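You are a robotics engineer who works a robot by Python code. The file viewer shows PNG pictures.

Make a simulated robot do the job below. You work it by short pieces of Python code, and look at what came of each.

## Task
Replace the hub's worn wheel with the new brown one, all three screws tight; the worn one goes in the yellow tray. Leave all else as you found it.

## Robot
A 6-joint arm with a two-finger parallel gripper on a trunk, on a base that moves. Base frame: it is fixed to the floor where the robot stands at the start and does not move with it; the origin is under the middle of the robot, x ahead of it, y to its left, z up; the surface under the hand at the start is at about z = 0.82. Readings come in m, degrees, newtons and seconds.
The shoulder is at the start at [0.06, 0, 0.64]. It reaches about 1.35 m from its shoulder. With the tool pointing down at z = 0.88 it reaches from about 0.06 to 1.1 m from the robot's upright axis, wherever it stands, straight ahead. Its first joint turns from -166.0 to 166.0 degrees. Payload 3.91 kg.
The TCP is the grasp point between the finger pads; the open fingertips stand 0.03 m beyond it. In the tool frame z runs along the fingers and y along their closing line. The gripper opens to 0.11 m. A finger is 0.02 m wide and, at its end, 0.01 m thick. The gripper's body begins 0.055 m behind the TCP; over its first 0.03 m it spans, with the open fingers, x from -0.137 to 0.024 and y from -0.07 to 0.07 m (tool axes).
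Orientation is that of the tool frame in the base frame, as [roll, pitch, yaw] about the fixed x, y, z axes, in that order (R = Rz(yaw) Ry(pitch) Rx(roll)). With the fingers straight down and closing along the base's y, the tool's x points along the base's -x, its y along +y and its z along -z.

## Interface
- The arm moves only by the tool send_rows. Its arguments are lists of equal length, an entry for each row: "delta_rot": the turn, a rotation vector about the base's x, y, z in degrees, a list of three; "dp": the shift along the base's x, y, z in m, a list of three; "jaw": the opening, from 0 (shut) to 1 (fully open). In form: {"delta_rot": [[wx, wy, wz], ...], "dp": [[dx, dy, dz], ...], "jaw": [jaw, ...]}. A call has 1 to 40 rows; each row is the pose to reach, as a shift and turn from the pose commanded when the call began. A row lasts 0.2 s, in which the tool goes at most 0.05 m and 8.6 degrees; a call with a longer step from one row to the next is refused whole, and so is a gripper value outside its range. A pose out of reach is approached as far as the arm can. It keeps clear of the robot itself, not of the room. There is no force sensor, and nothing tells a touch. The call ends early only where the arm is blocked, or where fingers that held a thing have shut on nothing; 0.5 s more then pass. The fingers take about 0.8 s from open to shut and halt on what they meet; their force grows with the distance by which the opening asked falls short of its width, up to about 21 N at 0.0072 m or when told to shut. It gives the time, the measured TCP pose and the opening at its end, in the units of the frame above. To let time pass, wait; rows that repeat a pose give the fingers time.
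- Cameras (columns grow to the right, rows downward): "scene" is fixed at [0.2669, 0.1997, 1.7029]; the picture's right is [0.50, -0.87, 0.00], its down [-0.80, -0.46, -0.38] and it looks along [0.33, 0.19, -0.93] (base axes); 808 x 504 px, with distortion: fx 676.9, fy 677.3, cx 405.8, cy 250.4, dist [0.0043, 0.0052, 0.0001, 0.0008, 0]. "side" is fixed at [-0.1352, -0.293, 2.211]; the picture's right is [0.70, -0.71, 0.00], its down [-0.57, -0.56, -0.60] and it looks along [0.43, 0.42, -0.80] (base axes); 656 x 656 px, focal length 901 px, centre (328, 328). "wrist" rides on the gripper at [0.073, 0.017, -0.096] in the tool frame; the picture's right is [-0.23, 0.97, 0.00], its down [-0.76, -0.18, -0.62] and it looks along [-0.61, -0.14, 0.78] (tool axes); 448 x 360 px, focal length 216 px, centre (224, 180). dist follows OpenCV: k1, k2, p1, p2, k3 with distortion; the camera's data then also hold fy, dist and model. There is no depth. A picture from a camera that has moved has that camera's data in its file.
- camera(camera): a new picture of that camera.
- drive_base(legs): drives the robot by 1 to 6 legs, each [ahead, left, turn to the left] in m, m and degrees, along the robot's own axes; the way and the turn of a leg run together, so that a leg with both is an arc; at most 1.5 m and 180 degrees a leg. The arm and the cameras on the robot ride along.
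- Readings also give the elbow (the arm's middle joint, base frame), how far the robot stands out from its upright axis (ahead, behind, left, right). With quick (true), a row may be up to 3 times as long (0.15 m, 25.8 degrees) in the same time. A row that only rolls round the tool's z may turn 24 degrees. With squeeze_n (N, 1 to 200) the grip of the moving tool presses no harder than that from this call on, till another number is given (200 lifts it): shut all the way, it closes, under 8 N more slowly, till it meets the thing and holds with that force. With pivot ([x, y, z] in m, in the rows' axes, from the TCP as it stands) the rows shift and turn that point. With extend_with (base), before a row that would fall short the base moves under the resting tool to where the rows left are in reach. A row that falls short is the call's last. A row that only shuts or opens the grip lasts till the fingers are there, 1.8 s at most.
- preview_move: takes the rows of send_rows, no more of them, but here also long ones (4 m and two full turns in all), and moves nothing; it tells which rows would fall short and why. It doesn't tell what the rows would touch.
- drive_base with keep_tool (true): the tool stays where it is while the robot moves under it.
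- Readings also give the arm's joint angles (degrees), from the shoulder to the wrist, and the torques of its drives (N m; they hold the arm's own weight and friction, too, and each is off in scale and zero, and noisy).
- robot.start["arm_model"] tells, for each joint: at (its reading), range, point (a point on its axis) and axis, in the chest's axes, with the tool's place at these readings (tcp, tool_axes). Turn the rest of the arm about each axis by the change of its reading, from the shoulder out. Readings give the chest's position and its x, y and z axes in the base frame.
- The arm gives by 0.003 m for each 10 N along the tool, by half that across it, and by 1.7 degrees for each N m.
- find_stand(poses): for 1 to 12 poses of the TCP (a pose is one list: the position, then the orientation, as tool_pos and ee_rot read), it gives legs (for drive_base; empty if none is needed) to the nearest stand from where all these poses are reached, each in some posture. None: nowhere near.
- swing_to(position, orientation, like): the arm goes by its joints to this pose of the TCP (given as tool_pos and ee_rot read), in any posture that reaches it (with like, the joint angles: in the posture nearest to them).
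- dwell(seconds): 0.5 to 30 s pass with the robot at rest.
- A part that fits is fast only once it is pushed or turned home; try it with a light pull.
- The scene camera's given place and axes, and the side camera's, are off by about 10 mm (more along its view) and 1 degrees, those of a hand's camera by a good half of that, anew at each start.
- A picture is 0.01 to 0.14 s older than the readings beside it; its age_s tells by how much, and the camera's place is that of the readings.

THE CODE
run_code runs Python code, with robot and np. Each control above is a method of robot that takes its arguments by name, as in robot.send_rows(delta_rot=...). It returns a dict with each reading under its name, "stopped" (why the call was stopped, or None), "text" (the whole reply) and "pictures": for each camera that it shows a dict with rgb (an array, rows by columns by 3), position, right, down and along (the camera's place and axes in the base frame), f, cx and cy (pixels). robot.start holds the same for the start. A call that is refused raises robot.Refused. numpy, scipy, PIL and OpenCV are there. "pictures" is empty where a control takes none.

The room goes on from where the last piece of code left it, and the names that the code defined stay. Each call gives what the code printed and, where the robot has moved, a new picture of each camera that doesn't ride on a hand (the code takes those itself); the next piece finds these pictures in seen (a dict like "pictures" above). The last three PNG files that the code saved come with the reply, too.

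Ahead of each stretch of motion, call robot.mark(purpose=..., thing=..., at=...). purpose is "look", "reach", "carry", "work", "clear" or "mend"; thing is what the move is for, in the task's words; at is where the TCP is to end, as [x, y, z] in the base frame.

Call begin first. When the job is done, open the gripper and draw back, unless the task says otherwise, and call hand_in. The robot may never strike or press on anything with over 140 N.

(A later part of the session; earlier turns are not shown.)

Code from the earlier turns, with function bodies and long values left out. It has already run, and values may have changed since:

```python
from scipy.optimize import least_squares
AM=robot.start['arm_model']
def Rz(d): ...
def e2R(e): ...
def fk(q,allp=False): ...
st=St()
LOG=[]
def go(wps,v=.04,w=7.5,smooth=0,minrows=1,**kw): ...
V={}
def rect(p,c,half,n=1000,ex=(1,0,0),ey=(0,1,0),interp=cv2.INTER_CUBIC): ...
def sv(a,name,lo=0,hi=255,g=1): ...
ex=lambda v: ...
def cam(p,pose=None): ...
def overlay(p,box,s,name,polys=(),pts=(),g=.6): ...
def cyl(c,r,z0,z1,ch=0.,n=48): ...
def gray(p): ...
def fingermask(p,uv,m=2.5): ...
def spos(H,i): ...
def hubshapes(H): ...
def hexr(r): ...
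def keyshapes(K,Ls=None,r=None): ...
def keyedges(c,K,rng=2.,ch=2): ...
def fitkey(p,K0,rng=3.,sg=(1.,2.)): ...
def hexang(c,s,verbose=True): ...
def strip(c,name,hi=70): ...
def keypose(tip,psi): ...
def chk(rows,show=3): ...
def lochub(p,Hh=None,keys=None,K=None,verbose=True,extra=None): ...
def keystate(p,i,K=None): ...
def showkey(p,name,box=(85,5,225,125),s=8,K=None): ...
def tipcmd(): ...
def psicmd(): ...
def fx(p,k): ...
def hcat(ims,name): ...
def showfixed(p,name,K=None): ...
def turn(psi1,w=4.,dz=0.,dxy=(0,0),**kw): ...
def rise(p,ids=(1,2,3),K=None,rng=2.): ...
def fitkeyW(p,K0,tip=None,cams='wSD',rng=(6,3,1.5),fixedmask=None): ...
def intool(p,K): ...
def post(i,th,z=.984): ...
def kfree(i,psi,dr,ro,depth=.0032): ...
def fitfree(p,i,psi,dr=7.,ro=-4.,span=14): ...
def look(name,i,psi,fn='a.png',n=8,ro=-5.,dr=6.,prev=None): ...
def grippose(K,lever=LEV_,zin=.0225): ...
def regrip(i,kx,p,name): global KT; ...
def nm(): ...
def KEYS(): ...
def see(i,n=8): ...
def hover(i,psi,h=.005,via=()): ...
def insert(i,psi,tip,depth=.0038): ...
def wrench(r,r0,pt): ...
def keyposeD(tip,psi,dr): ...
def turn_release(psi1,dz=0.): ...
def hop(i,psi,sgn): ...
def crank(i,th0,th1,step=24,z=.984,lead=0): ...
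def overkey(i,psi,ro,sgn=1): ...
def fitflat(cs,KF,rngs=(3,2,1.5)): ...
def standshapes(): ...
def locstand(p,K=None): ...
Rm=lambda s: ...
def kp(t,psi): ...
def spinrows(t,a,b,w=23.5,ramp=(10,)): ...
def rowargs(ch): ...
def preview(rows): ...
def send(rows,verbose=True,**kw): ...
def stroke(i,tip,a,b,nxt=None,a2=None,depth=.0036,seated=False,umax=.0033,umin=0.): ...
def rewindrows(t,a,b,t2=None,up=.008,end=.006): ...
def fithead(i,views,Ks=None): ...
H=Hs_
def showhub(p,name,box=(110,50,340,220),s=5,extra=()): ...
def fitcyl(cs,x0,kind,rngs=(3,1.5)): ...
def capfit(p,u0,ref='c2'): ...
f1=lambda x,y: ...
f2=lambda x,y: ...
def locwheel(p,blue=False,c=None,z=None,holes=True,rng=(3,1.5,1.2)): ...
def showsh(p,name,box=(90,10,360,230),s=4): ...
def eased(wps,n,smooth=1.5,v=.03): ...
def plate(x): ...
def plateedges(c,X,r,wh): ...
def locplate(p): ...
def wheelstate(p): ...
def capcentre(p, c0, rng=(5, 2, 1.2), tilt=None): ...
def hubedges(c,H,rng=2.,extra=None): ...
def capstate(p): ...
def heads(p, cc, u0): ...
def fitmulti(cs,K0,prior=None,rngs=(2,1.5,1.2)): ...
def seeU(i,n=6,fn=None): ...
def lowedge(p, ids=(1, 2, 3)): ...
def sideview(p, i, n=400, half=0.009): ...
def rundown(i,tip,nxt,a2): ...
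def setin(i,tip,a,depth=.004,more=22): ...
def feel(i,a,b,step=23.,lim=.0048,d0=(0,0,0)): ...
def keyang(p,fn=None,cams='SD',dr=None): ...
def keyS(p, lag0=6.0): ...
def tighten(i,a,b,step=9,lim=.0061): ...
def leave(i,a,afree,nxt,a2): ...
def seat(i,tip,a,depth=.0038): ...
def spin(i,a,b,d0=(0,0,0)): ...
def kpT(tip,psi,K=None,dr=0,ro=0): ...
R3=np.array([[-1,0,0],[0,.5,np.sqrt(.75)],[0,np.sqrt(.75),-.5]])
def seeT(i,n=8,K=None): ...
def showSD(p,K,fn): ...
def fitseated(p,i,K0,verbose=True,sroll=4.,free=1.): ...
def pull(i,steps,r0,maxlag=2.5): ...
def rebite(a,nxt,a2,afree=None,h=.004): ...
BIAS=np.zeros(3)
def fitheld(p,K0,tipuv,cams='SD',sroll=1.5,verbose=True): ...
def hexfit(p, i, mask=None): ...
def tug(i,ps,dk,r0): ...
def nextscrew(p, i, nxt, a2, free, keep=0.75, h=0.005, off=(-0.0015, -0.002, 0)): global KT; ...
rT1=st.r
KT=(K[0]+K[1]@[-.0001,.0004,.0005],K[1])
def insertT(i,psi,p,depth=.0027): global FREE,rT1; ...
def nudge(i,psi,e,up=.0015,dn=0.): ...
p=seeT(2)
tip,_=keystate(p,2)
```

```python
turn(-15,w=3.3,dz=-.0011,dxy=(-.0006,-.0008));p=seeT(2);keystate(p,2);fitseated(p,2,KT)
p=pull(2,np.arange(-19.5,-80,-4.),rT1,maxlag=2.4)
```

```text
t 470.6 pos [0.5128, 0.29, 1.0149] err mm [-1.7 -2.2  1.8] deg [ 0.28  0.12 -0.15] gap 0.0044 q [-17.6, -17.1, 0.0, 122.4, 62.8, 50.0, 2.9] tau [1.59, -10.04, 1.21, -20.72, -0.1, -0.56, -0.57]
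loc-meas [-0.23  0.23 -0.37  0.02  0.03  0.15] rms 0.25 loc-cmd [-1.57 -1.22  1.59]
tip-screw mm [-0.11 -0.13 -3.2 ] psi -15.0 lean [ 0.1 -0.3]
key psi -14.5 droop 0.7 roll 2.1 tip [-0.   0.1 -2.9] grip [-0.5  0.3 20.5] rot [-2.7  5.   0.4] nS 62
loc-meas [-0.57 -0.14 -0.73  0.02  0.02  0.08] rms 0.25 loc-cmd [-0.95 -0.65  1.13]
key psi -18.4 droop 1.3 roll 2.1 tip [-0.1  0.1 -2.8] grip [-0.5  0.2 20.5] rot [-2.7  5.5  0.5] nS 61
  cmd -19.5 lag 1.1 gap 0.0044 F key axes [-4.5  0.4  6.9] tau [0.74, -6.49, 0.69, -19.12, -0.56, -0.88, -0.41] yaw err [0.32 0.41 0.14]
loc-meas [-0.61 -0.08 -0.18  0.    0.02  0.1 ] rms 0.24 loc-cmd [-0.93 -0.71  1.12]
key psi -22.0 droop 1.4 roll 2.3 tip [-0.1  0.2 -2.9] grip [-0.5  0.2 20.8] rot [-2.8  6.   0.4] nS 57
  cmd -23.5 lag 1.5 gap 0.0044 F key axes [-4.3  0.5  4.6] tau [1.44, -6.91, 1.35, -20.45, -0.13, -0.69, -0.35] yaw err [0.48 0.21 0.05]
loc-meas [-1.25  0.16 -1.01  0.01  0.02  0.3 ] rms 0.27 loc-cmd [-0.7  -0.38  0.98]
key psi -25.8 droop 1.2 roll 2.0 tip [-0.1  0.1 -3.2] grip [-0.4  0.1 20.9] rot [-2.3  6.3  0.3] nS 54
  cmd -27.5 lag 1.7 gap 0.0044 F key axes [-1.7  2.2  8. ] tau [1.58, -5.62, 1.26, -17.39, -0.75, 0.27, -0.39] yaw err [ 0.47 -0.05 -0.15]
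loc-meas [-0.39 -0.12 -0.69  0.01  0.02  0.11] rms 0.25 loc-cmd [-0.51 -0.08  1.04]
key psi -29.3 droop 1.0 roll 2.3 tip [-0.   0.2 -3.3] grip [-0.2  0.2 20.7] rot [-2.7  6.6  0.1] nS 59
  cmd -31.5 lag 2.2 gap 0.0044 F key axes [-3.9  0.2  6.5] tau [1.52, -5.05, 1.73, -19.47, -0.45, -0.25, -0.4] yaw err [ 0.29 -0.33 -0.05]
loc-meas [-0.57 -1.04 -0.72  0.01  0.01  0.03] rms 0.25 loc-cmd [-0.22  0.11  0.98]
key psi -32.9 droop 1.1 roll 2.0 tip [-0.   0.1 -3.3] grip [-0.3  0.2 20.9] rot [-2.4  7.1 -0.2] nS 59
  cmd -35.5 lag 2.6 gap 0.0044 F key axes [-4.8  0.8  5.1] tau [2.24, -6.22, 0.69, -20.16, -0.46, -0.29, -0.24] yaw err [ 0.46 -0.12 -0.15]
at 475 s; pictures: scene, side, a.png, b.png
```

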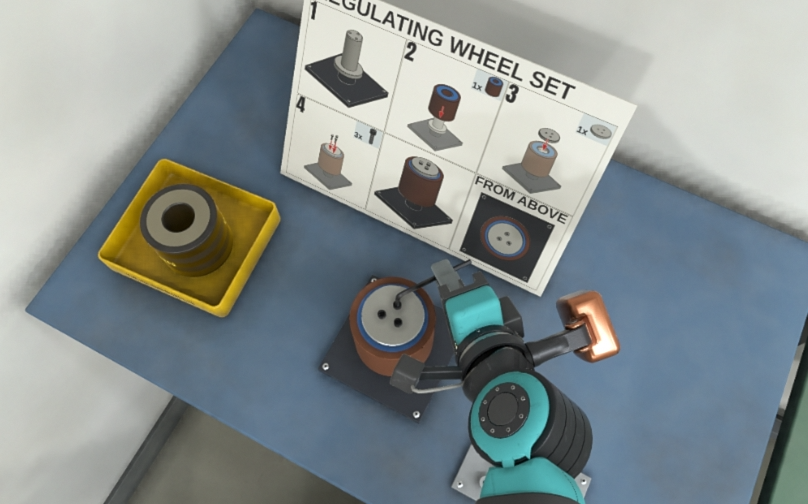

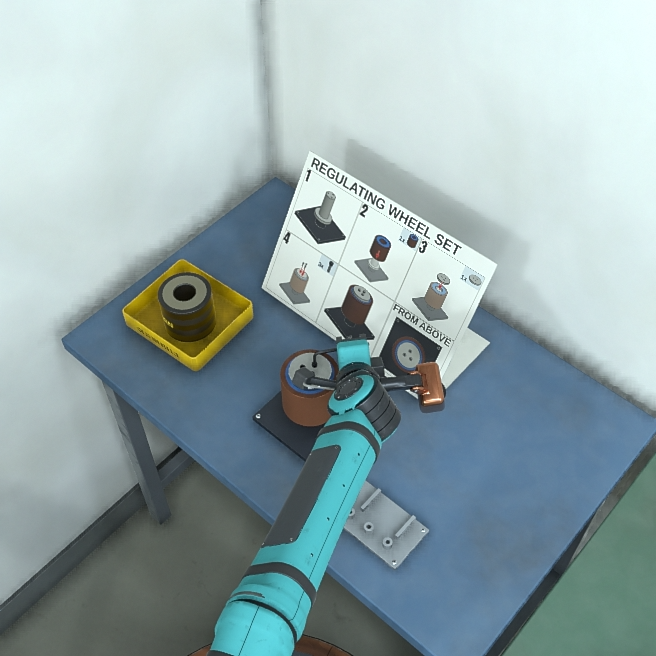

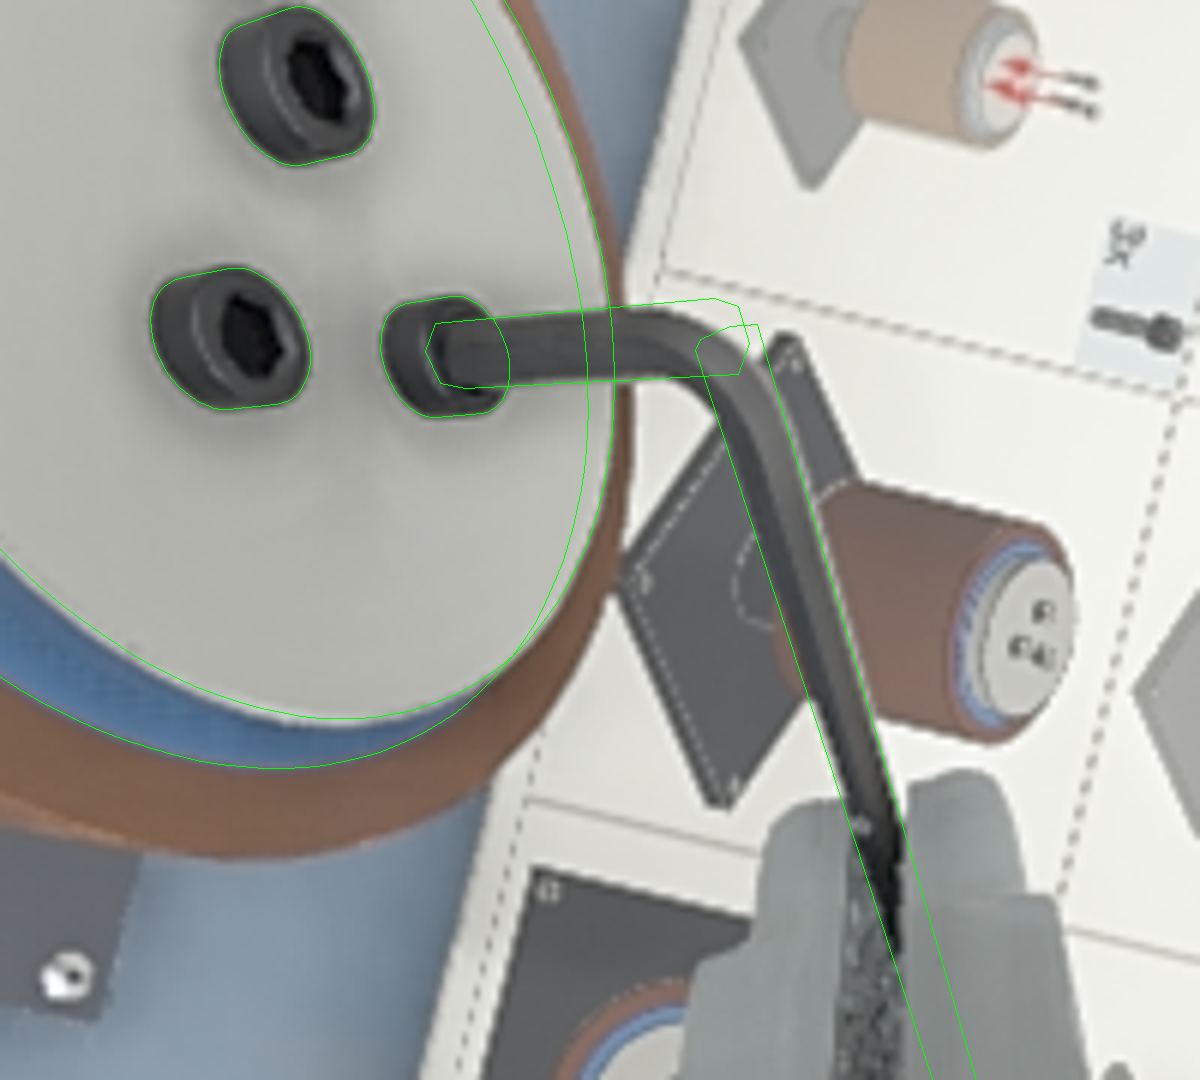

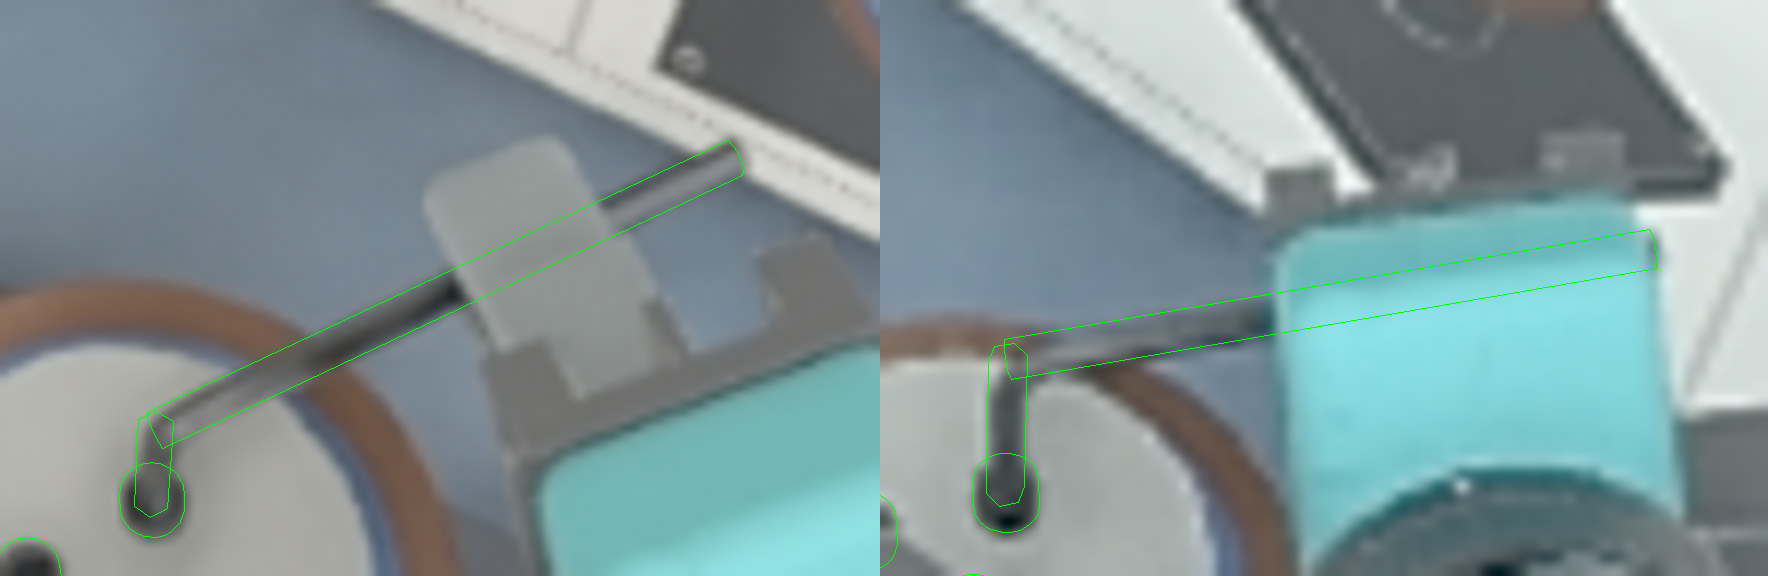

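```python
def pull2(i,p,a,end,step=4.,d0=(0,0,0)):
    d=np.array(d0,float)
    while a>end:
        k0=p['kpsi'];a-=step;p=tug(i,a,d,rT1);d=np.array([0,-.0002,0])
        if k0-p['kpsi']<step*.65 or st.r['finger_gap']>.005: break
    return p,a
p,a=pull2(2,p,-35.5,-80,d0=(-.0004,-.0004,.0003))
```

```text
loc-meas [-1.01  0.79 -0.66  0.04  0.02  0.01] rms 0.26 loc-cmd [0.56 0.19 0.73]
key psi -36.8 droop 0.8 roll 2.4 tip [ 0.   0.1 -3.2] grip [-0.1  0.4 20.4] rot [-3.1  7.1 -0.5] nS 64
  cmd -39.5 lag 2.7 gap 0.0044 F key axes [-5.3 -2.7  7.2] tau [0.45, -5.3, 1.31, -19.34, -0.51, -0.36, -0.28] err [ 0.16 -0.01 -0.06]
loc-meas [-1.4   0.58 -1.21  0.03  0.02  0.01] rms 0.27 loc-cmd [0.84 0.14 0.48]
key psi -40.7 droop 1.1 roll 2.3 tip [ 0.   0.1 -3.2] grip [-0.1  0.4 20.6] rot [-2.5  7.3 -0.4] nS 68
  cmd -43.5 lag 2.8 gap 0.0044 F key axes [-2.4 -3.4  9. ] tau [-0.88, -4.09, 0.82, -18.0, -0.4, 0.66, -0.29] err [ 0.43 -0.32 -0.04]
loc-meas [-0.13  0.26 -0.71  0.02  0.01 -0.01] rms 0.24 loc-cmd [ 0.76 -0.    0.47]
key psi -45.0 droop 1.4 roll 1.9 tip [ 0.   0.1 -3.2] grip [-0.3  0.2 21. ] rot [-2.3  7.5  0.1] nS 69
  cmd -47.5 lag 2.5 gap 0.0045 F key axes [-2.7 -4.7 10.6] tau [-1.48, -3.27, 1.6, -16.93, -0.26, 1.13, -0.51] err [ 0.33 -0.41 -0.34]
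loc-meas [-0.71  0.27 -0.67  0.03  0.01 -0.  ] rms 0.27 loc-cmd [1.31 0.31 0.55]
key psi -48.4 droop 1.6 roll 2.2 tip [ 0.   0.1 -3. ] grip [-0.4  0.2 21.1] rot [-2.4  8.   0.1] nS 76
  cmd -51.5 lag 3.1 gap 0.0043 F key axes [-5.8 -7.8  8.6] tau [-0.53, -4.54, 0.95, -18.4, -0.31, 0.62, -0.26] err [ 0.28 -0.57 -0.24]
loc-meas [-1.23  0.63 -0.47  0.03  0.01 -0.01] rms 0.26 loc-cmd [1.53 0.34 0.64]
key psi -52.4 droop 1.8 roll 1.8 tip [ 0.   0.2 -3. ] grip [-0.4 -0.  21.4] rot [-2.2  8.2  0.3] nS 79
  cmd -55.5 lag 3.1 gap 0.0043 F key axes [-7.  -9.1  8.6] tau [-0.76, -4.6, 1.14, -18.32, -0.28, 1.12, -0.4] err [ 0.1  -0.56 -0.14]
loc-meas [-0.28  0.25 -0.09  0.02  0.01 -0.02] rms 0.25 loc-cmd [1.96 0.35 0.74]
key psi -55.9 droop 2.0 roll 2.2 tip [ 0.   0.2 -2.9] grip [-0.5 -0.1 21.5] rot [-2.6  8.4  0.4] nS 84
  cmd -59.5 lag 3.6 gap 0.0042 F key axes [ -6.9 -12.6   9.3] tau [-1.02, -3.71, 1.46, -18.07, -0.27, 1.4, -0.33] err [ 0.02 -0.47  0.05]
loc-meas [-0.95  0.21 -1.19  0.    0.01 -0.  ] rms 0.26 loc-cmd [1.9  0.15 0.69]
key psi -60.0 droop 2.1 roll 2.5 tip [ 0.   0.2 -2.8] grip [-0.5 -0.  21.6] rot [-2.9  8.6  0.5] nS 76
  cmd -63.5 lag 3.5 gap 0.0042 F key axes [ -5.2 -12.3   9.9] tau [-1.86, -4.3, 1.68, -16.91, -0.08, 1.66, -0.31] err [-0.02 -0.47 -0.15]
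loc-meas [-1.41  0.08 -0.69  0.05  0.01 -0.02] rms 0.26 loc-cmd [2.11 0.01 0.63]
key psi -64.3 droop 1.8 roll 2.6 tip [ 0.1  0.2 -2.8] grip [-0.4  0.1 21.1] rot [-3.   8.   0.1] nS 81
  cmd -67.5 lag 3.2 gap 0.0042 F key axes [ -5.9 -13.1  10.1] tau [-1.11, -4.42, 0.52, -16.47, -0.01, 2.05, -0.26] err [ 0.2  -0.28 -0.05]
loc-meas [-0.82  0.47 -1.1   0.01  0.01 -0.  ] rms 0.24 loc-cmd [ 2.19 -0.19  0.6 ]
key psi -68.1 droop 1.9 roll 2.3 tip [ 0.1  0.2 -3.1] grip [-0.3  0.1 21.7] rot [-2.8  8.2  0.2] nS 83
  cmd -71.5 lag 3.4 gap 0.0042 F key axes [ -2.8 -12.7   9.8] tau [-3.55, -3.57, 1.42, -16.98, 0.29, 1.55, -0.3] err [ 0.09 -0.32 -0.05]
loc-meas [-0.34  1.4  -0.83  0.03  0.01  0.01] rms 0.23 loc-cmd [ 2.71 -0.09  0.81]
key psi -71.5 droop 1.9 roll 2.9 tip [ 0.1  0.2 -2.6] grip [-0.4  0.2 21.5] rot [-3.1  8.6  0.2] nS 77
  cmd -75.5 lag 4.0 gap 0.0043 F key axes [ -2.8 -11.5   8.3] tau [-2.8, -4.4, 1.18, -17.92, 0.42, 1.51, -0.32] err [-0.09 -0.56  0.26]
loc-meas [ 0.15  0.34 -0.45 -0.    0.    0.01] rms 0.22 loc-cmd [ 2.81 -0.13  0.95]
key psi -75.5 droop 2.3 roll 2.1 tip [ 0.1  0.2 -2.7] grip [-0.5 -0.1 22.2] rot [-2.3  9.   0.3] nS 84
  cmd -79.5 lag 4.0 gap 0.0044 F key axes [ -0.3 -16.5   7.8] tau [-3.18, -3.52, 1.52, -18.87, -0.14, 0.74, -0.34] err [ 0.08 -0.62 -0.04]
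loc-meas [-1.09  0.7  -0.8  -0.01  0.01 -0.  ] rms 0.24 loc-cmd [ 3.09 -0.21  1.1 ]
key psi -79.5 droop 2.1 roll 2.3 tip [ 0.1  0.3 -2.5] grip [-0.5 -0.  22. ] rot [-2.5  8.7  0.4] nS 82
  cmd -83.5 lag 4.0 gap 0.0044 F key axes [ 0.  -7.7  7.7] tau [-6.01, -4.97, 1.15, -17.59, 0.94, 0.92, -0.25] err [-0.07 -0.53  0.26]
at 486 s; pictures: scene, side, a.png
```

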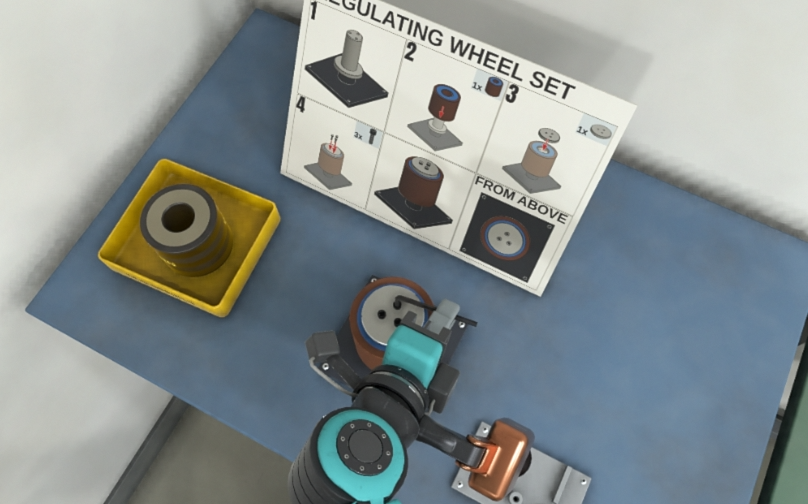

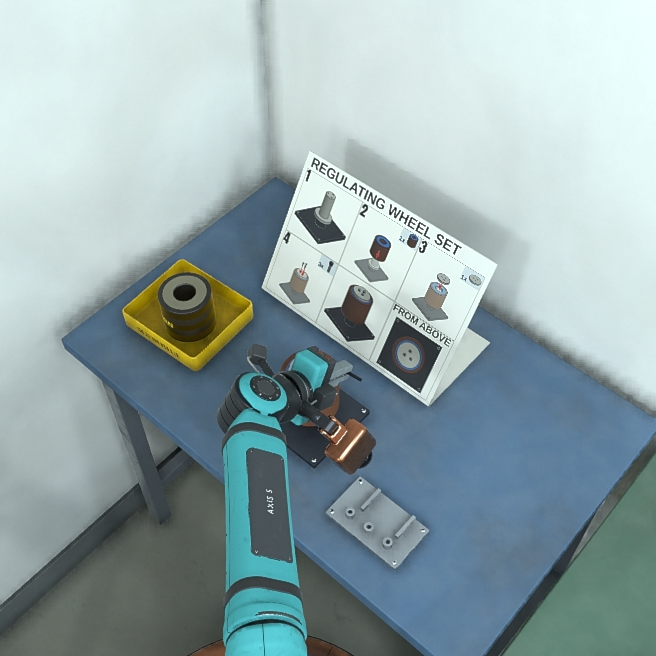

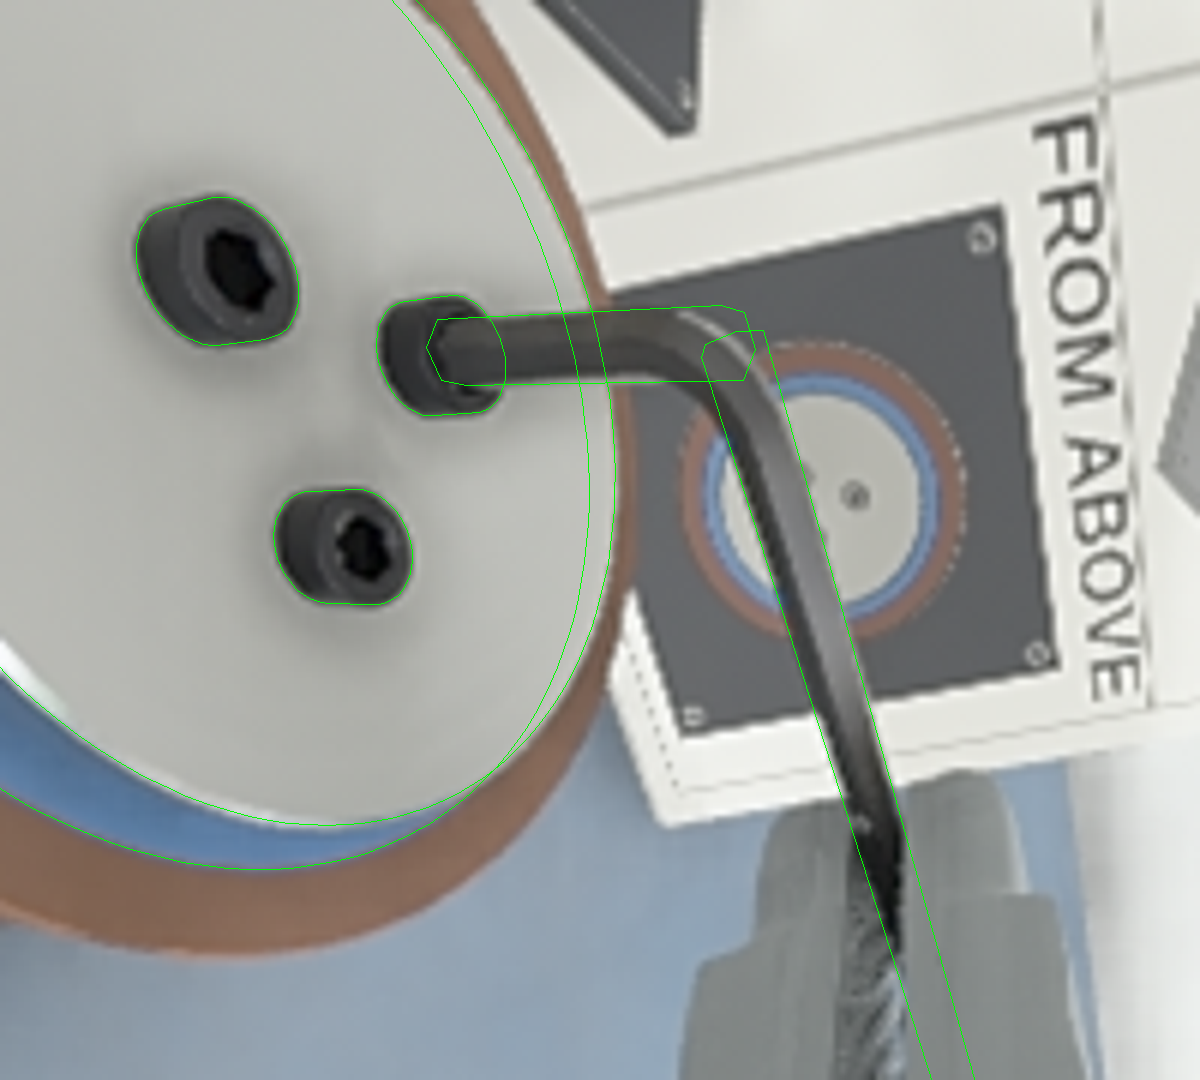

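```python
print(len(LOG))
def links(q):
    p,R,J=fk(q,True);Rs=[];Rc=np.eye(3)
    for i in range(7): Rc=ex(J[i][1]*(q[i]-AM['at'][i]))@Rc;Rs.append(Rc)
    return p,R,J,Rs
IDX=[0,1,3,4,5,6];gv=np.array([0,0,9.81])
def greg(q):
    p,R,J,Rs=links(q);Y=np.zeros((7,28))
    for i in range(7):
        for j in range(i,7):
            Y[i,4*j]=J[i][1]@np.cross(J[j][0]-J[i][0],gv)
            for k in range(3): Y[i,4*j+1+k]=J[i][1]@np.cross(Rs[j][:,k],gv)
    return Y[IDX]
L=[l for l in LOG if l[2]['finger_gap']<.06 or l[2]['finger_gap']>.105]
Y=np.array([greg(l[2]['joint angles']) for l in L]);T=np.array([l[2]['joint torques'] for l in L])[:,IDX];SG=np.array([.55,.6,.3,.45,.1,.06]);SG=np.array([.55,.6,.45,.1,.1,.06])
def gres(x): return (((Y@x[:28])*(1+x[28:34])+x[34:40]-T)/SG)
x=np.zeros(40);w=np.ones(len(L))
for it in range(8):
    x=least_squares(lambda x:np.r_[(gres(x)*w[:,None]).ravel(),x[:28]*.02,x[28:34]/.04],x).x;r=(gres(x)**2).mean(1);w=1/np.sqrt(1+(r/2)**2)
GX=x;print(len(L),(w>.6).sum(),gres(x)[w>.6].std(0)*SG,x[28:])
def extt(r): return -(np.array(r['joint torques'])[IDX]-GX[34:40])/(1+GX[28:34])+greg(r['joint angles'])@GX[:28]
def wrench6(r,pt):
    _,_,J=fk(r['joint angles'],True);A=np.array([np.r_[np.cross(J[i][1],pt-J[i][0]),J[i][1]] for i in IDX])
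    A2=np.vstack([A/SG[:,None],np.diag([0,0,0,1/.15,1/.15,1/.25])]);return np.linalg.lstsq(A2,np.r_[extt(r)/SG,np.zeros(6)],rcond=None)[0]
def load(r):
    R=e2R(r['ee_rot']);G=np.array(r['tool_pos'])+R[:,2]*.021;w=wrench6(r,G);Rk=R@R3;ps=np.degrees(np.arctan2(Rk[1,0],Rk[0,0]))+4;F=Rz(ps).T@w[:3];return ps,F,w[5],F[1]*.0576+w[5]
for l in LOG:
    r=l[2]
    if r['clock']>435 or 8<r['clock']<45 and abs(e2R(r['ee_rot'])[2,2])<.6:
        ps,F,M,Tq=load(r);print(r['clock'],round(ps),F.round(1),'couple',round(M,2),'torque',round(Tq,2))
```

```text
221
191 101 [0.5362 0.56   0.4071 0.0845 0.0913 0.0606] [-0.      0.0091  0.0054 -0.0245 -0.0058  0.0151 -1.5194  0.4022  4.2953  0.1707  0.2841 -0.1783]
16.2 -53 [-1.2  0.9 -0.7] couple 0.05 torque 0.1
17.3 -55 [ 1.1 -0.5 -0.3] couple -0.07 torque -0.1
19.3 -55 [-2.9  3.6  0.9] couple -0.18 torque 0.03
21.0 -40 [0.5 0.5 0.6] couple 0.15 torque 0.17
23.8 14 [ 4.7 -0.8  4.5] couple -0.09 torque -0.14
26.7 65 [-2.2  0.4  1.7] couple -0.2 torque -0.17
27.8 65 [ 1.7 -0.4  0.2] couple 0.2 torque 0.18
28.8 65 [-1.  -0.4  0.3] couple -0.12 torque -0.14
29.5 65 [ 0.2 -0.3  0.3] couple 0.01 torque -0.01
435.7 -55 [ 0.2 -0.5 -0.9] couple -0.07 torque -0.1
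437.1 -56 [ 0.9 -1.2  0.5] couple -0.13 torque -0.19
437.7 -56 [-1.3  0.4  1.4] couple -0.16 torque -0.14
439.1 -63 [-0.7  2.7  0.5] couple -0.08 torque 0.08
440.0 -65 [-1.8  3.6  0.8] couple 0.19 torque 0.39
440.8 -69 [0.9 3.4 0.2] couple -0.0 torque 0.19
441.6 -72 [-0.5  7.8  0.8] couple 0.22 torque 0.67
442.5 -75 [-1.9  5.7 -0.1] couple 0.09 torque 0.41
443.2 -78 [ 0.1  7.4 -0.9] couple 0.12 torque 0.54
444.0 -81 [-3.6  9.7  1.7] couple 0.16 torque 0.72
445.1 -84 [-0.6  5.6  0.6] couple -0.02 torque 0.3
446.0 -87 [-0.3  7.4  1.4] couple 0.04 torque 0.46
452.3 38 [ 1.1  0.4 -0.2] couple 0.12 torque 0.14
453.2 36 [ 0.8  1.  -0.8] couple 0.09 torque 0.15
453.8 37 [-0.2 -0.6 -0.1] couple 0.09 torque 0.06
454.5 37 [-0.3 -0.3  0.3] couple 0.01 torque -0.0
455.6 36 [0.6 0.9 6.6] couple -0.32 torque -0.27
456.5 37 [-0.1  0.1  2.7] couple -0.1 torque -0.09
457.6 40 [-3.5  0.7  1. ] couple -0.13 torque -0.08
458.6 34 [-0.7  1.7  4.4] couple -0.15 torque -0.06
459.9 28 [-2.7  6.9  6.7] couple 0.05 torque 0.45
460.6 28 [-3.5 13.3 -0. ] couple -0.04 torque 0.72
464.0 -7 [ 0.3 -0.6  0. ] couple -0.02 torque -0.05
464.8 -7 [-0.2  1.  -0.2] couple -0.1 torque -0.04
465.6 -7 [-0.2 -0.4 -0.5] couple -0.12 torque -0.14
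466.5 -7 [-0.4 -0.3  0.1] couple 0.02 torque -0.0
467.2 -7 [ 0.1 -0.5 -0.6] couple 0.04 torque 0.01
468.1 -7 [0.6 1.2 5. ] couple -0.26 torque -0.19
469.1 -7 [-1.8  0.4  4. ] couple -0.05 torque -0.02
469.8 -8 [-2.9  0.4  0.9] couple 0.05 torque 0.07
470.6 -15 [-2.2  7.1  1.2] couple -0.07 torque 0.34
471.7 -19 [-3.2  5.   4.5] couple 0.14 torque 0.43
472.6 -23 [-2.6  6.5  1.7] couple 0.06 torque 0.43
473.4 -27 [-0.3 10.9  4.8] couple -0.1 torque 0.52
474.3 -31 [-2.   8.9  2.5] couple -0.09 torque 0.42
475.1 -35 [-2.2 12.6  0.7] couple 0.03 torque 0.76
476.1 -39 [-1.5 10.9  1.6] couple 0.2 torque 0.82
477.2 -43 [ 1.3 11.7  3.1] couple 0.07 torque 0.74
478.1 -48 [ 2.2 12.3  4.1] couple -0.16 torque 0.55
479.1 -52 [-0.5 13.6  1.8] couple 0.07 torque 0.86
480.0 -55 [-0.7 15.5  1.7] couple -0.09 torque 0.8
481.0 -59 [-1.8 14.8  2.3] couple 0.02 torque 0.87
481.9 -63 [-1.7 17.2  3. ] couple 0.02 torque 1.01
483.0 -67 [-4.2 17.3  3.3] couple 0.03 torque 1.02
483.9 -71 [-1.3 16.9  3.2] couple 0.1 torque 1.07
484.6 -75 [-2.4 16.5  2.1] couple -0.01 torque 0.94
485.6 -79 [-1.4 10.6  1.5] couple -0.11 torque 0.5
486.5 -83 [ 0.3 19.2  2.4] couple 0.05 torque 1.16
at 486 s; pictures: none, as the robot has not moved
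```

```python
for l in LOG:
    r=l[2]
    if 15<r['clock']<150 and r['finger_gap']<.008 and abs(r['tool_pos'][1]-.32)<.09:
        R=e2R(r['ee_rot']);ps=np.degrees(np.arctan2(-R[1,0],-R[0,0]));G=np.array(r['tool_pos'])+R[:,2]*.022;w=wrench6(r,G)
        print(r['clock'],r['tool_pos'],round(ps),r['finger_gap'],(Rz(ps).T@w[:3]).round(1),'couple',w[5].round(2))
for k in list(V.keys())[-48:]:
    q=V[k]
    if 'loc' in q and q['tR'][2,2]>-.7: print(k,round(q.get('kpsi',999)),{i:float(v) for i,v in rise(q,K=q.get('K',KT)).items()})
overlay(p,(0,0,448,260),3,'a.png')
```

```text
16.2 [0.46, 0.2502, 1.0362] -57 0.0044 [-1.3  0.8 -0.7] couple 0.05
17.3 [0.4563, 0.2502, 1.0246] -59 0.0044 [ 1.2 -0.5 -0.3] couple -0.07
19.3 [0.4549, 0.2491, 1.017] -59 0.0044 [-3.1  3.4  0.9] couple -0.18
21.0 [0.4699, 0.2547, 1.0183] -44 0.0044 [0.4 0.5 0.6] couple 0.15
23.8 [0.5061, 0.2971, 1.0174] 10 0.0044 [ 4.8 -0.5  4.5] couple -0.09
26.7 [0.4941, 0.3512, 1.0173] 61 0.0044 [-2.2  0.3  1.7] couple -0.2
32.2 [0.4871, 0.3346, 1.015] 55 0.0001 [ 0.2 -0.7 -0. ] couple 0.0
33.6 [0.467, 0.3527, 1.0158] 55 0.0001 [ 0.5 -0.8 -0.3] couple -0.05
36.0 [0.3988, 0.3263, 1.0152] 55 0.0001 [1.  0.3 0.9] couple 0.13
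40.1 [0.4016, 0.3265, 1.0147] 55 0.0001 [0.7 0.5 0. ] couple 0.0
46.7 [0.3988, 0.3263, 1.0125] 55 0.0001 [ 0.4 -0.1 -0.4] couple -0.04
49.3 [0.4813, 0.3402, 1.0149] 55 0.0001 [ 0.  -0.5  0.5] couple -0.08
52.5 [0.4742, 0.3478, 1.0261] 53 0.0042 [-0.6  1.1 -0.2] couple -0.02
53.9 [0.4718, 0.3464, 1.041] 53 0.0042 [ 0.3 -0.8 -1.2] couple 0.05
56.1 [0.4866, 0.3336, 1.0361] 3 0.0042 [-0.3 -0.1 -0.2] couple 0.05
56.7 [0.4864, 0.3345, 1.0323] 3 0.0042 [ 0.1 -0.4 -0.1] couple 0.1
57.8 [0.4865, 0.3336, 1.0276] 3 0.0042 [5.4 0.6 7.7] couple -0.01
59.0 [0.4862, 0.3417, 1.0262] 13 0.0042 [ 3.2 -0.9  1.2] couple 0.04
60.1 [0.4838, 0.3482, 1.0279] 21 0.0042 [-0.1 -0.6  0.6] couple 0.05
61.4 [0.4793, 0.3542, 1.0267] 33 0.0042 [ 3.1 -2.   2.4] couple 0.2
62.8 [0.4695, 0.3705, 1.023] 58 0.0042 [ 3.5 -0.3  2.5] couple 0.01
65.1 [0.4852, 0.3555, 1.0164] 55 0.0 [-0.2  0.2 -0.6] couple -0.01
67.3 [0.4028, 0.357, 1.0158] 55 0.0 [0.8 0.1 0.3] couple 0.04
75.9 [0.4816, 0.3618, 1.0147] 55 0.0 [-0.8 -0.3  0.4] couple 0.02
101.3 [0.4743, 0.2619, 1.0311] -57 0.0041 [-0.   2.1 -1. ] couple 0.05
102.8 [0.4759, 0.262, 1.0216] -57 0.0041 [-1.   0.3 -0.1] couple 0.0
103.8 [0.4749, 0.2613, 1.0181] -57 0.0041 [-1.2  1.   0.7] couple -0.12
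105.4 [0.4877, 0.2656, 1.0162] -45 0.0042 [ 1.1 -2.6  1.4] couple -0.08
107.7 [0.5269, 0.3085, 1.0114] 8 0.0042 [ 1.9 -1.   3.7] couple -0.04
113.7 [0.4707, 0.3238, 1.0221] 4 0.0046 [ 0.1 -0.6  0.4] couple -0.06
116.5 [0.4626, 0.3229, 1.0243] -171 0.0046 [-4.1  0.2  0. ] couple 0.11
120.3 [0.4635, 0.3235, 1.0303] -117 0.0046 [ 0.1 -0.2 -0. ] couple 0.0
121.4 [0.4628, 0.3218, 1.0259] -117 0.0046 [-3.2  2.7  8.4] couple 0.01
122.4 [0.4645, 0.3216, 1.0226] -105 0.0046 [-1.4  4.2  1.1] couple 0.07
128.8 [0.4633, 0.3224, 1.0303] -114 0.0046 [-0.3  0.1 -0.3] couple -0.08
136.2 [0.463, 0.3218, 1.031] -114 0.0046 [ 0.5 -0.3 -0.5] couple -0.01
143.6 [0.4619, 0.3226, 1.0324] -114 0.0046 [ 0.7 -0.1 -0.3] couple -0.06
k100 999 {1: 0.02, 2: 0.01, 3: 0.08}
k101 999 {1: 0.08, 2: 0.05, 3: -0.02}
k102 -59 {1: 0.02, 2: 0.03, 3: -0.01}
k103 -66 {1: -0.06, 2: 0.04, 3: -0.04}
k104 -68 {1: -0.04, 2: -0.01, 3: -0.02}
k105 -70 {1: 0.01, 2: 0.03, 3: -0.04}
k106 -74 {1: -0.01, 2: 0.02, 3: -0.03}
k107 -77 {1: 0.02, 2: 0.02, 3: -0.03}
k108 -80 {1: 0.14, 2: 0.08, 3: -0.06}
k109 -83 {1: 0.09, 2: 0.06, 3: -0.04}
k110 -86 {1: -0.02, 2: 0.1, 3: -0.05}
k111 -89 {1: 0.06, 2: 0.06, 3: -0.01}
k112 999 {1: -0.01, 2: -0.11, 3: -0.0}
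k113 999 {1: 0.18, 2: -0.02, 3: -0.03}
k114 999 {1: 0.04, 2: -0.03, 3: -0.04}
k115 999 {1: 0.03, 2: -0.02, 3: -0.06}
k116 34 {1: 0.04, 2: -0.04, 3: -0.03}
k117 34 {1: 0.1, 2: -0.01, 3: -0.04}
k118 38 {1: 0.07, 2: -0.02, 3: -0.04}
k119 32 {1: 0.08, 2: -0.07, 3: -0.01}
k120 29 {1: 0.03, 2: -0.06, 3: -0.01}
k121 29 {1: 0.07, 2: -0.04, 3: -0.03}
k122 999 {1: -0.05, 2: -0.0, 3: -0.06}
k123 999 {1: -0.02, 2: 0.09, 3: -0.06}
k124 999 {1: -0.02, 2: 0.04, 3: -0.08}
k125 999 {1: -0.03, 2: 0.11, 3: -0.05}
k126 999 {1: -0.01, 2: 0.04, 3: -0.08}
k127 -7 {1: -0.04, 2: 0.05, 3: -0.05}
k128 -7 {1: -0.02, 2: 0.08, 3: -0.04}
k129 -8 {1: -0.05, 2: 0.02, 3: -0.03}
k130 -15 {1: -0.01, 2: 0.0, 3: -0.04}
k131 -18 {1: -0.03, 2: -0.03, 3: -0.03}
k132 -22 {1: 0.01, 2: 0.02, 3: -0.07}
k133 -26 {1: 0.01, 2: 0.06, 3: -0.07}
k134 -29 {1: -0.0, 2: 0.03, 3: -0.06}
k135 -33 {1: -0.02, 2: 0.03, 3: -0.05}
k136 -37 {1: -0.03, 2: 0.01, 3: -0.05}
k137 -41 {1: -0.01, 2: 0.02, 3: -0.08}
k138 -45 {1: -0.02, 2: 0.03, 3: -0.07}
k139 -48 {1: -0.02, 2: 0.03, 3: -0.07}
k140 -52 {1: -0.03, 2: 0.04, 3: -0.04}
k141 -56 {1: -0.04, 2: 0.05, 3: -0.03}
k142 -60 {1: -0.02, 2: 0.06, 3: -0.05}
k143 -64 {1: -0.06, 2: 0.05, 3: 0.0}
k144 -68 {1: -0.02, 2: 0.03, 3: -0.03}
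k145 -72 {1: -0.02, 2: 0.03, 3: -0.05}
k146 -76 {1: -0.0, 2: 0.08, 3: -0.06}
k147 -80 {1: -0.02, 2: 0.09, 3: -0.01}
at 486 s; pictures: a.png
```

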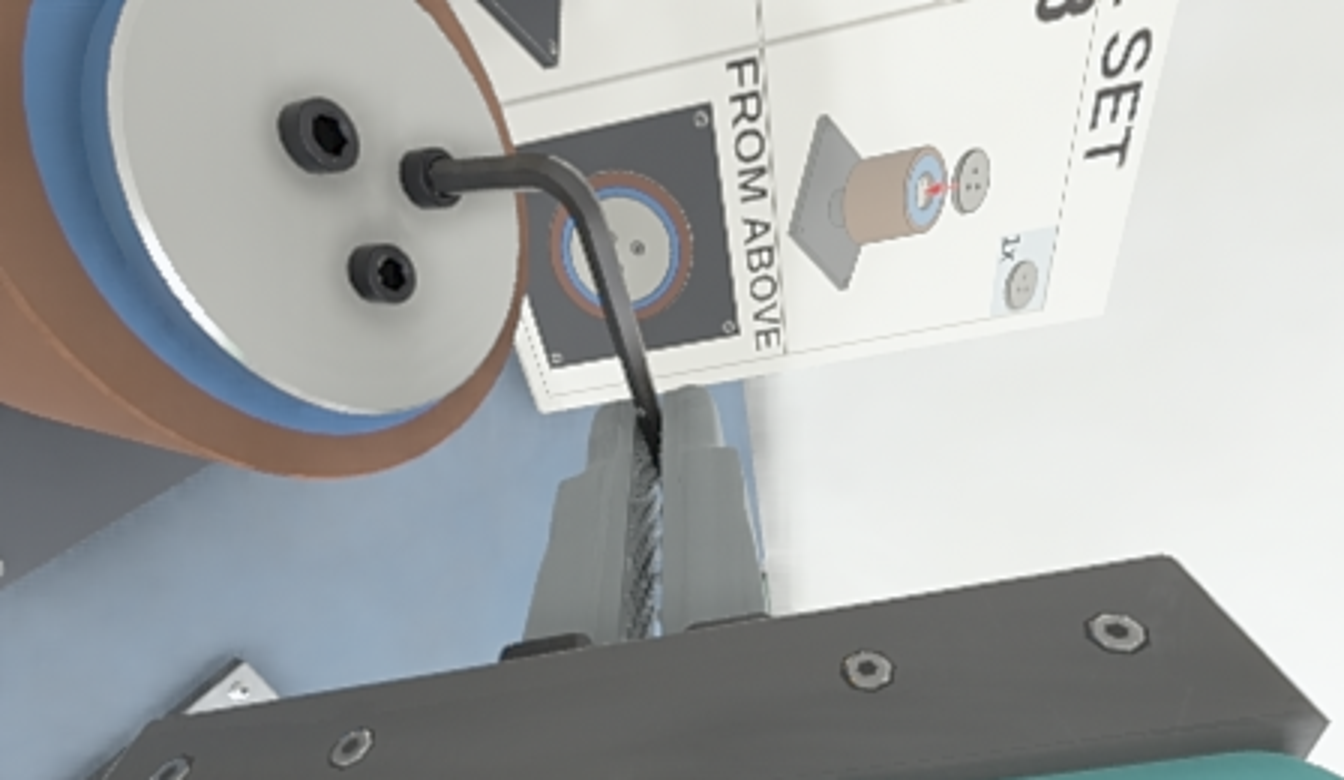

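```python
print(st.r['joint angles'])
nextscrew(p,2,3,17,(-.0015,-.0007,0),keep=.9,h=.004,off=(-.0015,-.0005,0))
p=seeT(0);tip,psi=keystate(p,3);rT1=st.r;print([hexfit(p,i) for i in(1,2,3)])
hcat([showkey(p,None,box=(120,30,210,110),s=10),overlay(p,(120,30,210,110),10,None)],'a.png')
sv(np.hstack([rect(cam(p),spos(H,i),.006,420) for i in(1,2,3)]),'b.png',0,90)
```

```text
[-50.5, -24.8, 0.0, 127.8, -61.2, 48.1, 167.4]
rows 23 min [-49. -27.   0. 115. -59.  20. -14.] max [-16.  -9.   0. 128.  63.  75. 165.] ok True
every row is in reach
t 491.8 pos [0.5035, 0.3088, 1.0228] err mm [-1.7 -2.4  0.6] deg [ 0.05  0.12 -0.  ] gap 0.0042 q [-16.1, -9.7, 0.0, 115.2, 61.4, 75.3, -14.2] tau [-1.26, -17.22, 1.65, -21.69, 1.25, 0.29, -0.28]
loc-meas [-0.6  -0.14  0.05  0.01  0.03  0.  ] rms 0.2 loc-cmd [-0.98 -2.02  0.71]
tip-screw mm [ 0.44 -1.49  4.81] psi 17.0 lean [ 0.1 -0.1]
[(np.float32(47.3), np.float32(0.16)), (np.float32(56.2), np.float32(0.08)), (np.float32(48.4), np.float32(0.1))]
at 492 s; pictures: scene, side, a.png, b.png
```

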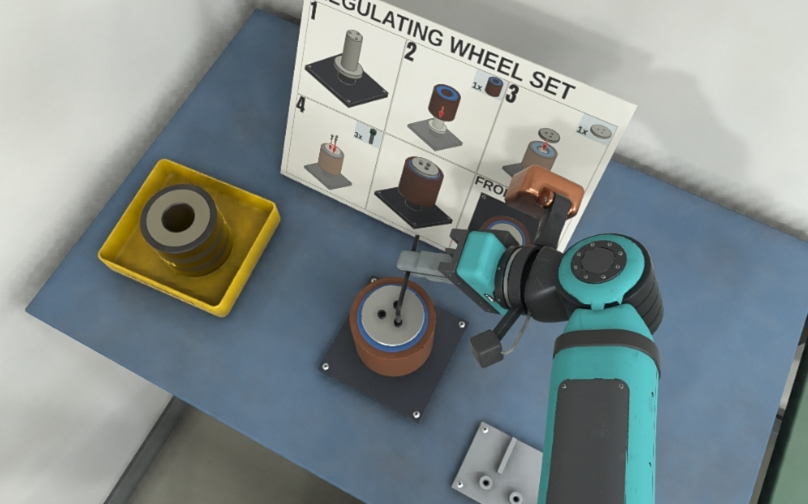

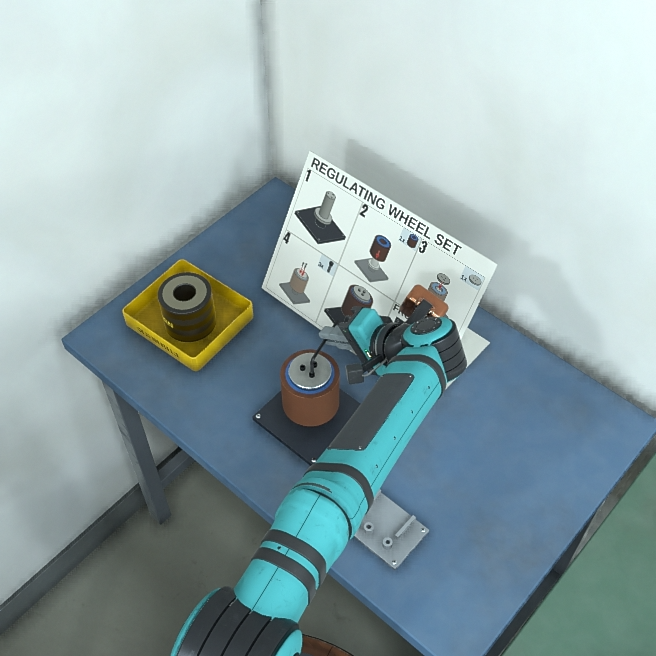

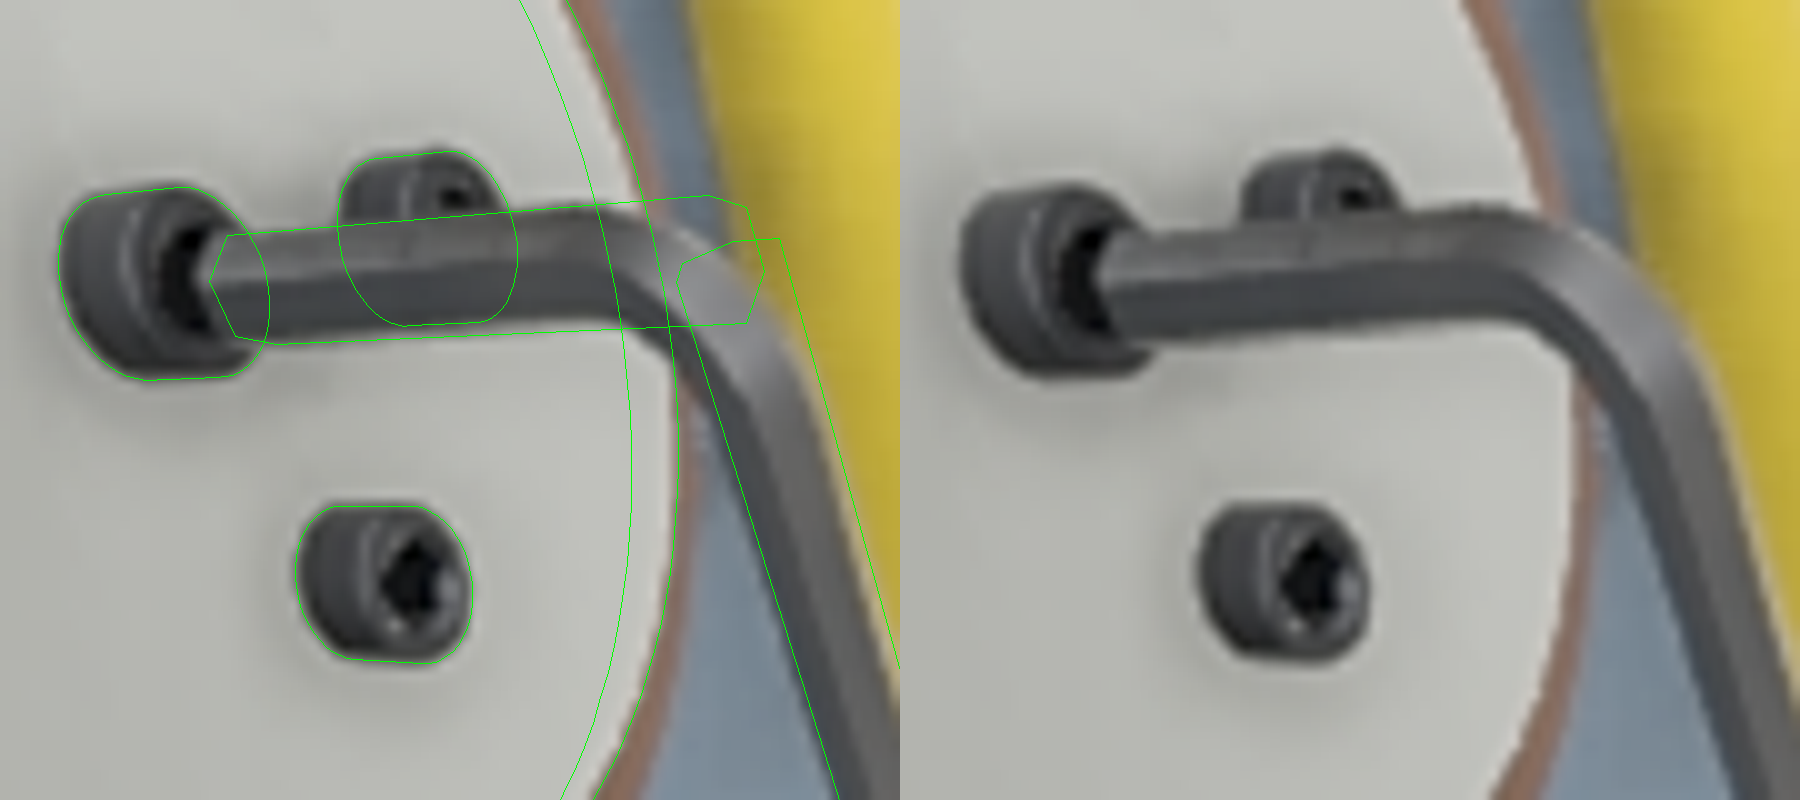

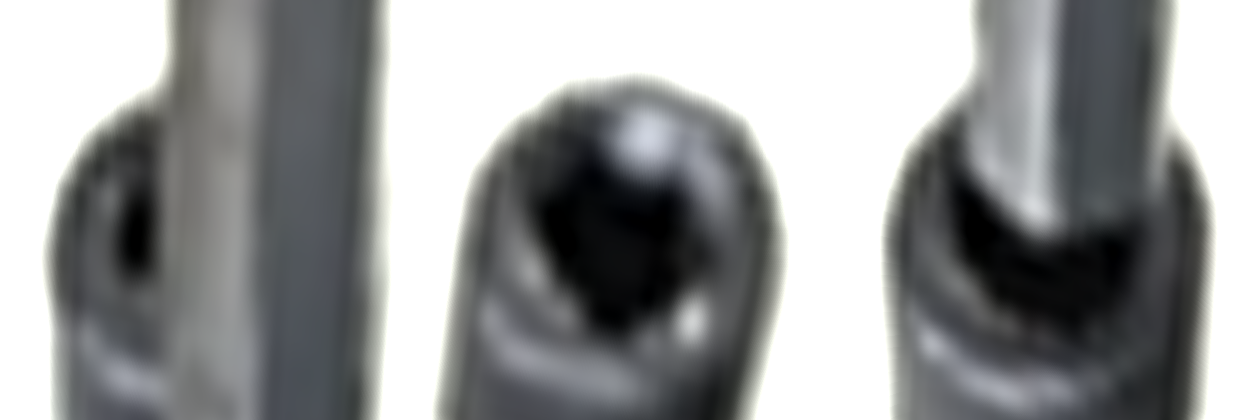

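```python
K=fitheld(p,KT,np.array([139.4,57.5]),cams='S');KT=(K[0]+K[1]@[-.0001,.0008,.0005],K[1])
p,tip,ok=insertT(3,16.5,p)
```

```text
tip [ 0.0592 -0.0286  0.0312] grip [-0.  -0.1 22. ] rot [-0.2  7.3  0. ] shorter by 0.15 [57]
tip-screw mm [ 0.08 -0.33  3.76] psi 16.7 lean [-0.4  0.9]
loc-meas [-0.53 -0.75 -0.4   0.    0.01 -0.02] rms 0.18 loc-cmd [-1.17 -0.97  1.38]
tip-screw mm [-0.14  0.66  1.8 ] psi 16.6 lean [0.1 0.2]
t 493.5 pos [0.5041, 0.3074, 1.0162] err mm [-1.5 -2.7  1.6] deg [ 0.05  0.08 -0.1 ] gap 0.0042 q [-15.7, -9.5, 0.0, 116.2, 62.9, 75.3, -15.4] tau [-0.19, -16.28, 0.76, -20.91, 0.91, 0.34, -0.43]
loc-meas [-0.39 -0.45 -1.57  0.    0.01 -0.02] rms 0.22 loc-cmd [-1.34 -2.03  0.66]
tip-screw mm [-0.21 -0.47 -3.38] psi 16.5 lean [ 0.1 -0.1]
key psi 16.2 droop -0.1 roll 2.1 tip [-0.   0.1 -3.8] grip [-0.2  0.1 21.9] rot [-2.2  7.   0.2] nS 56
[-0.9788  0.4839  0.9236]
at 494 s; pictures: scene, side, a.png
```

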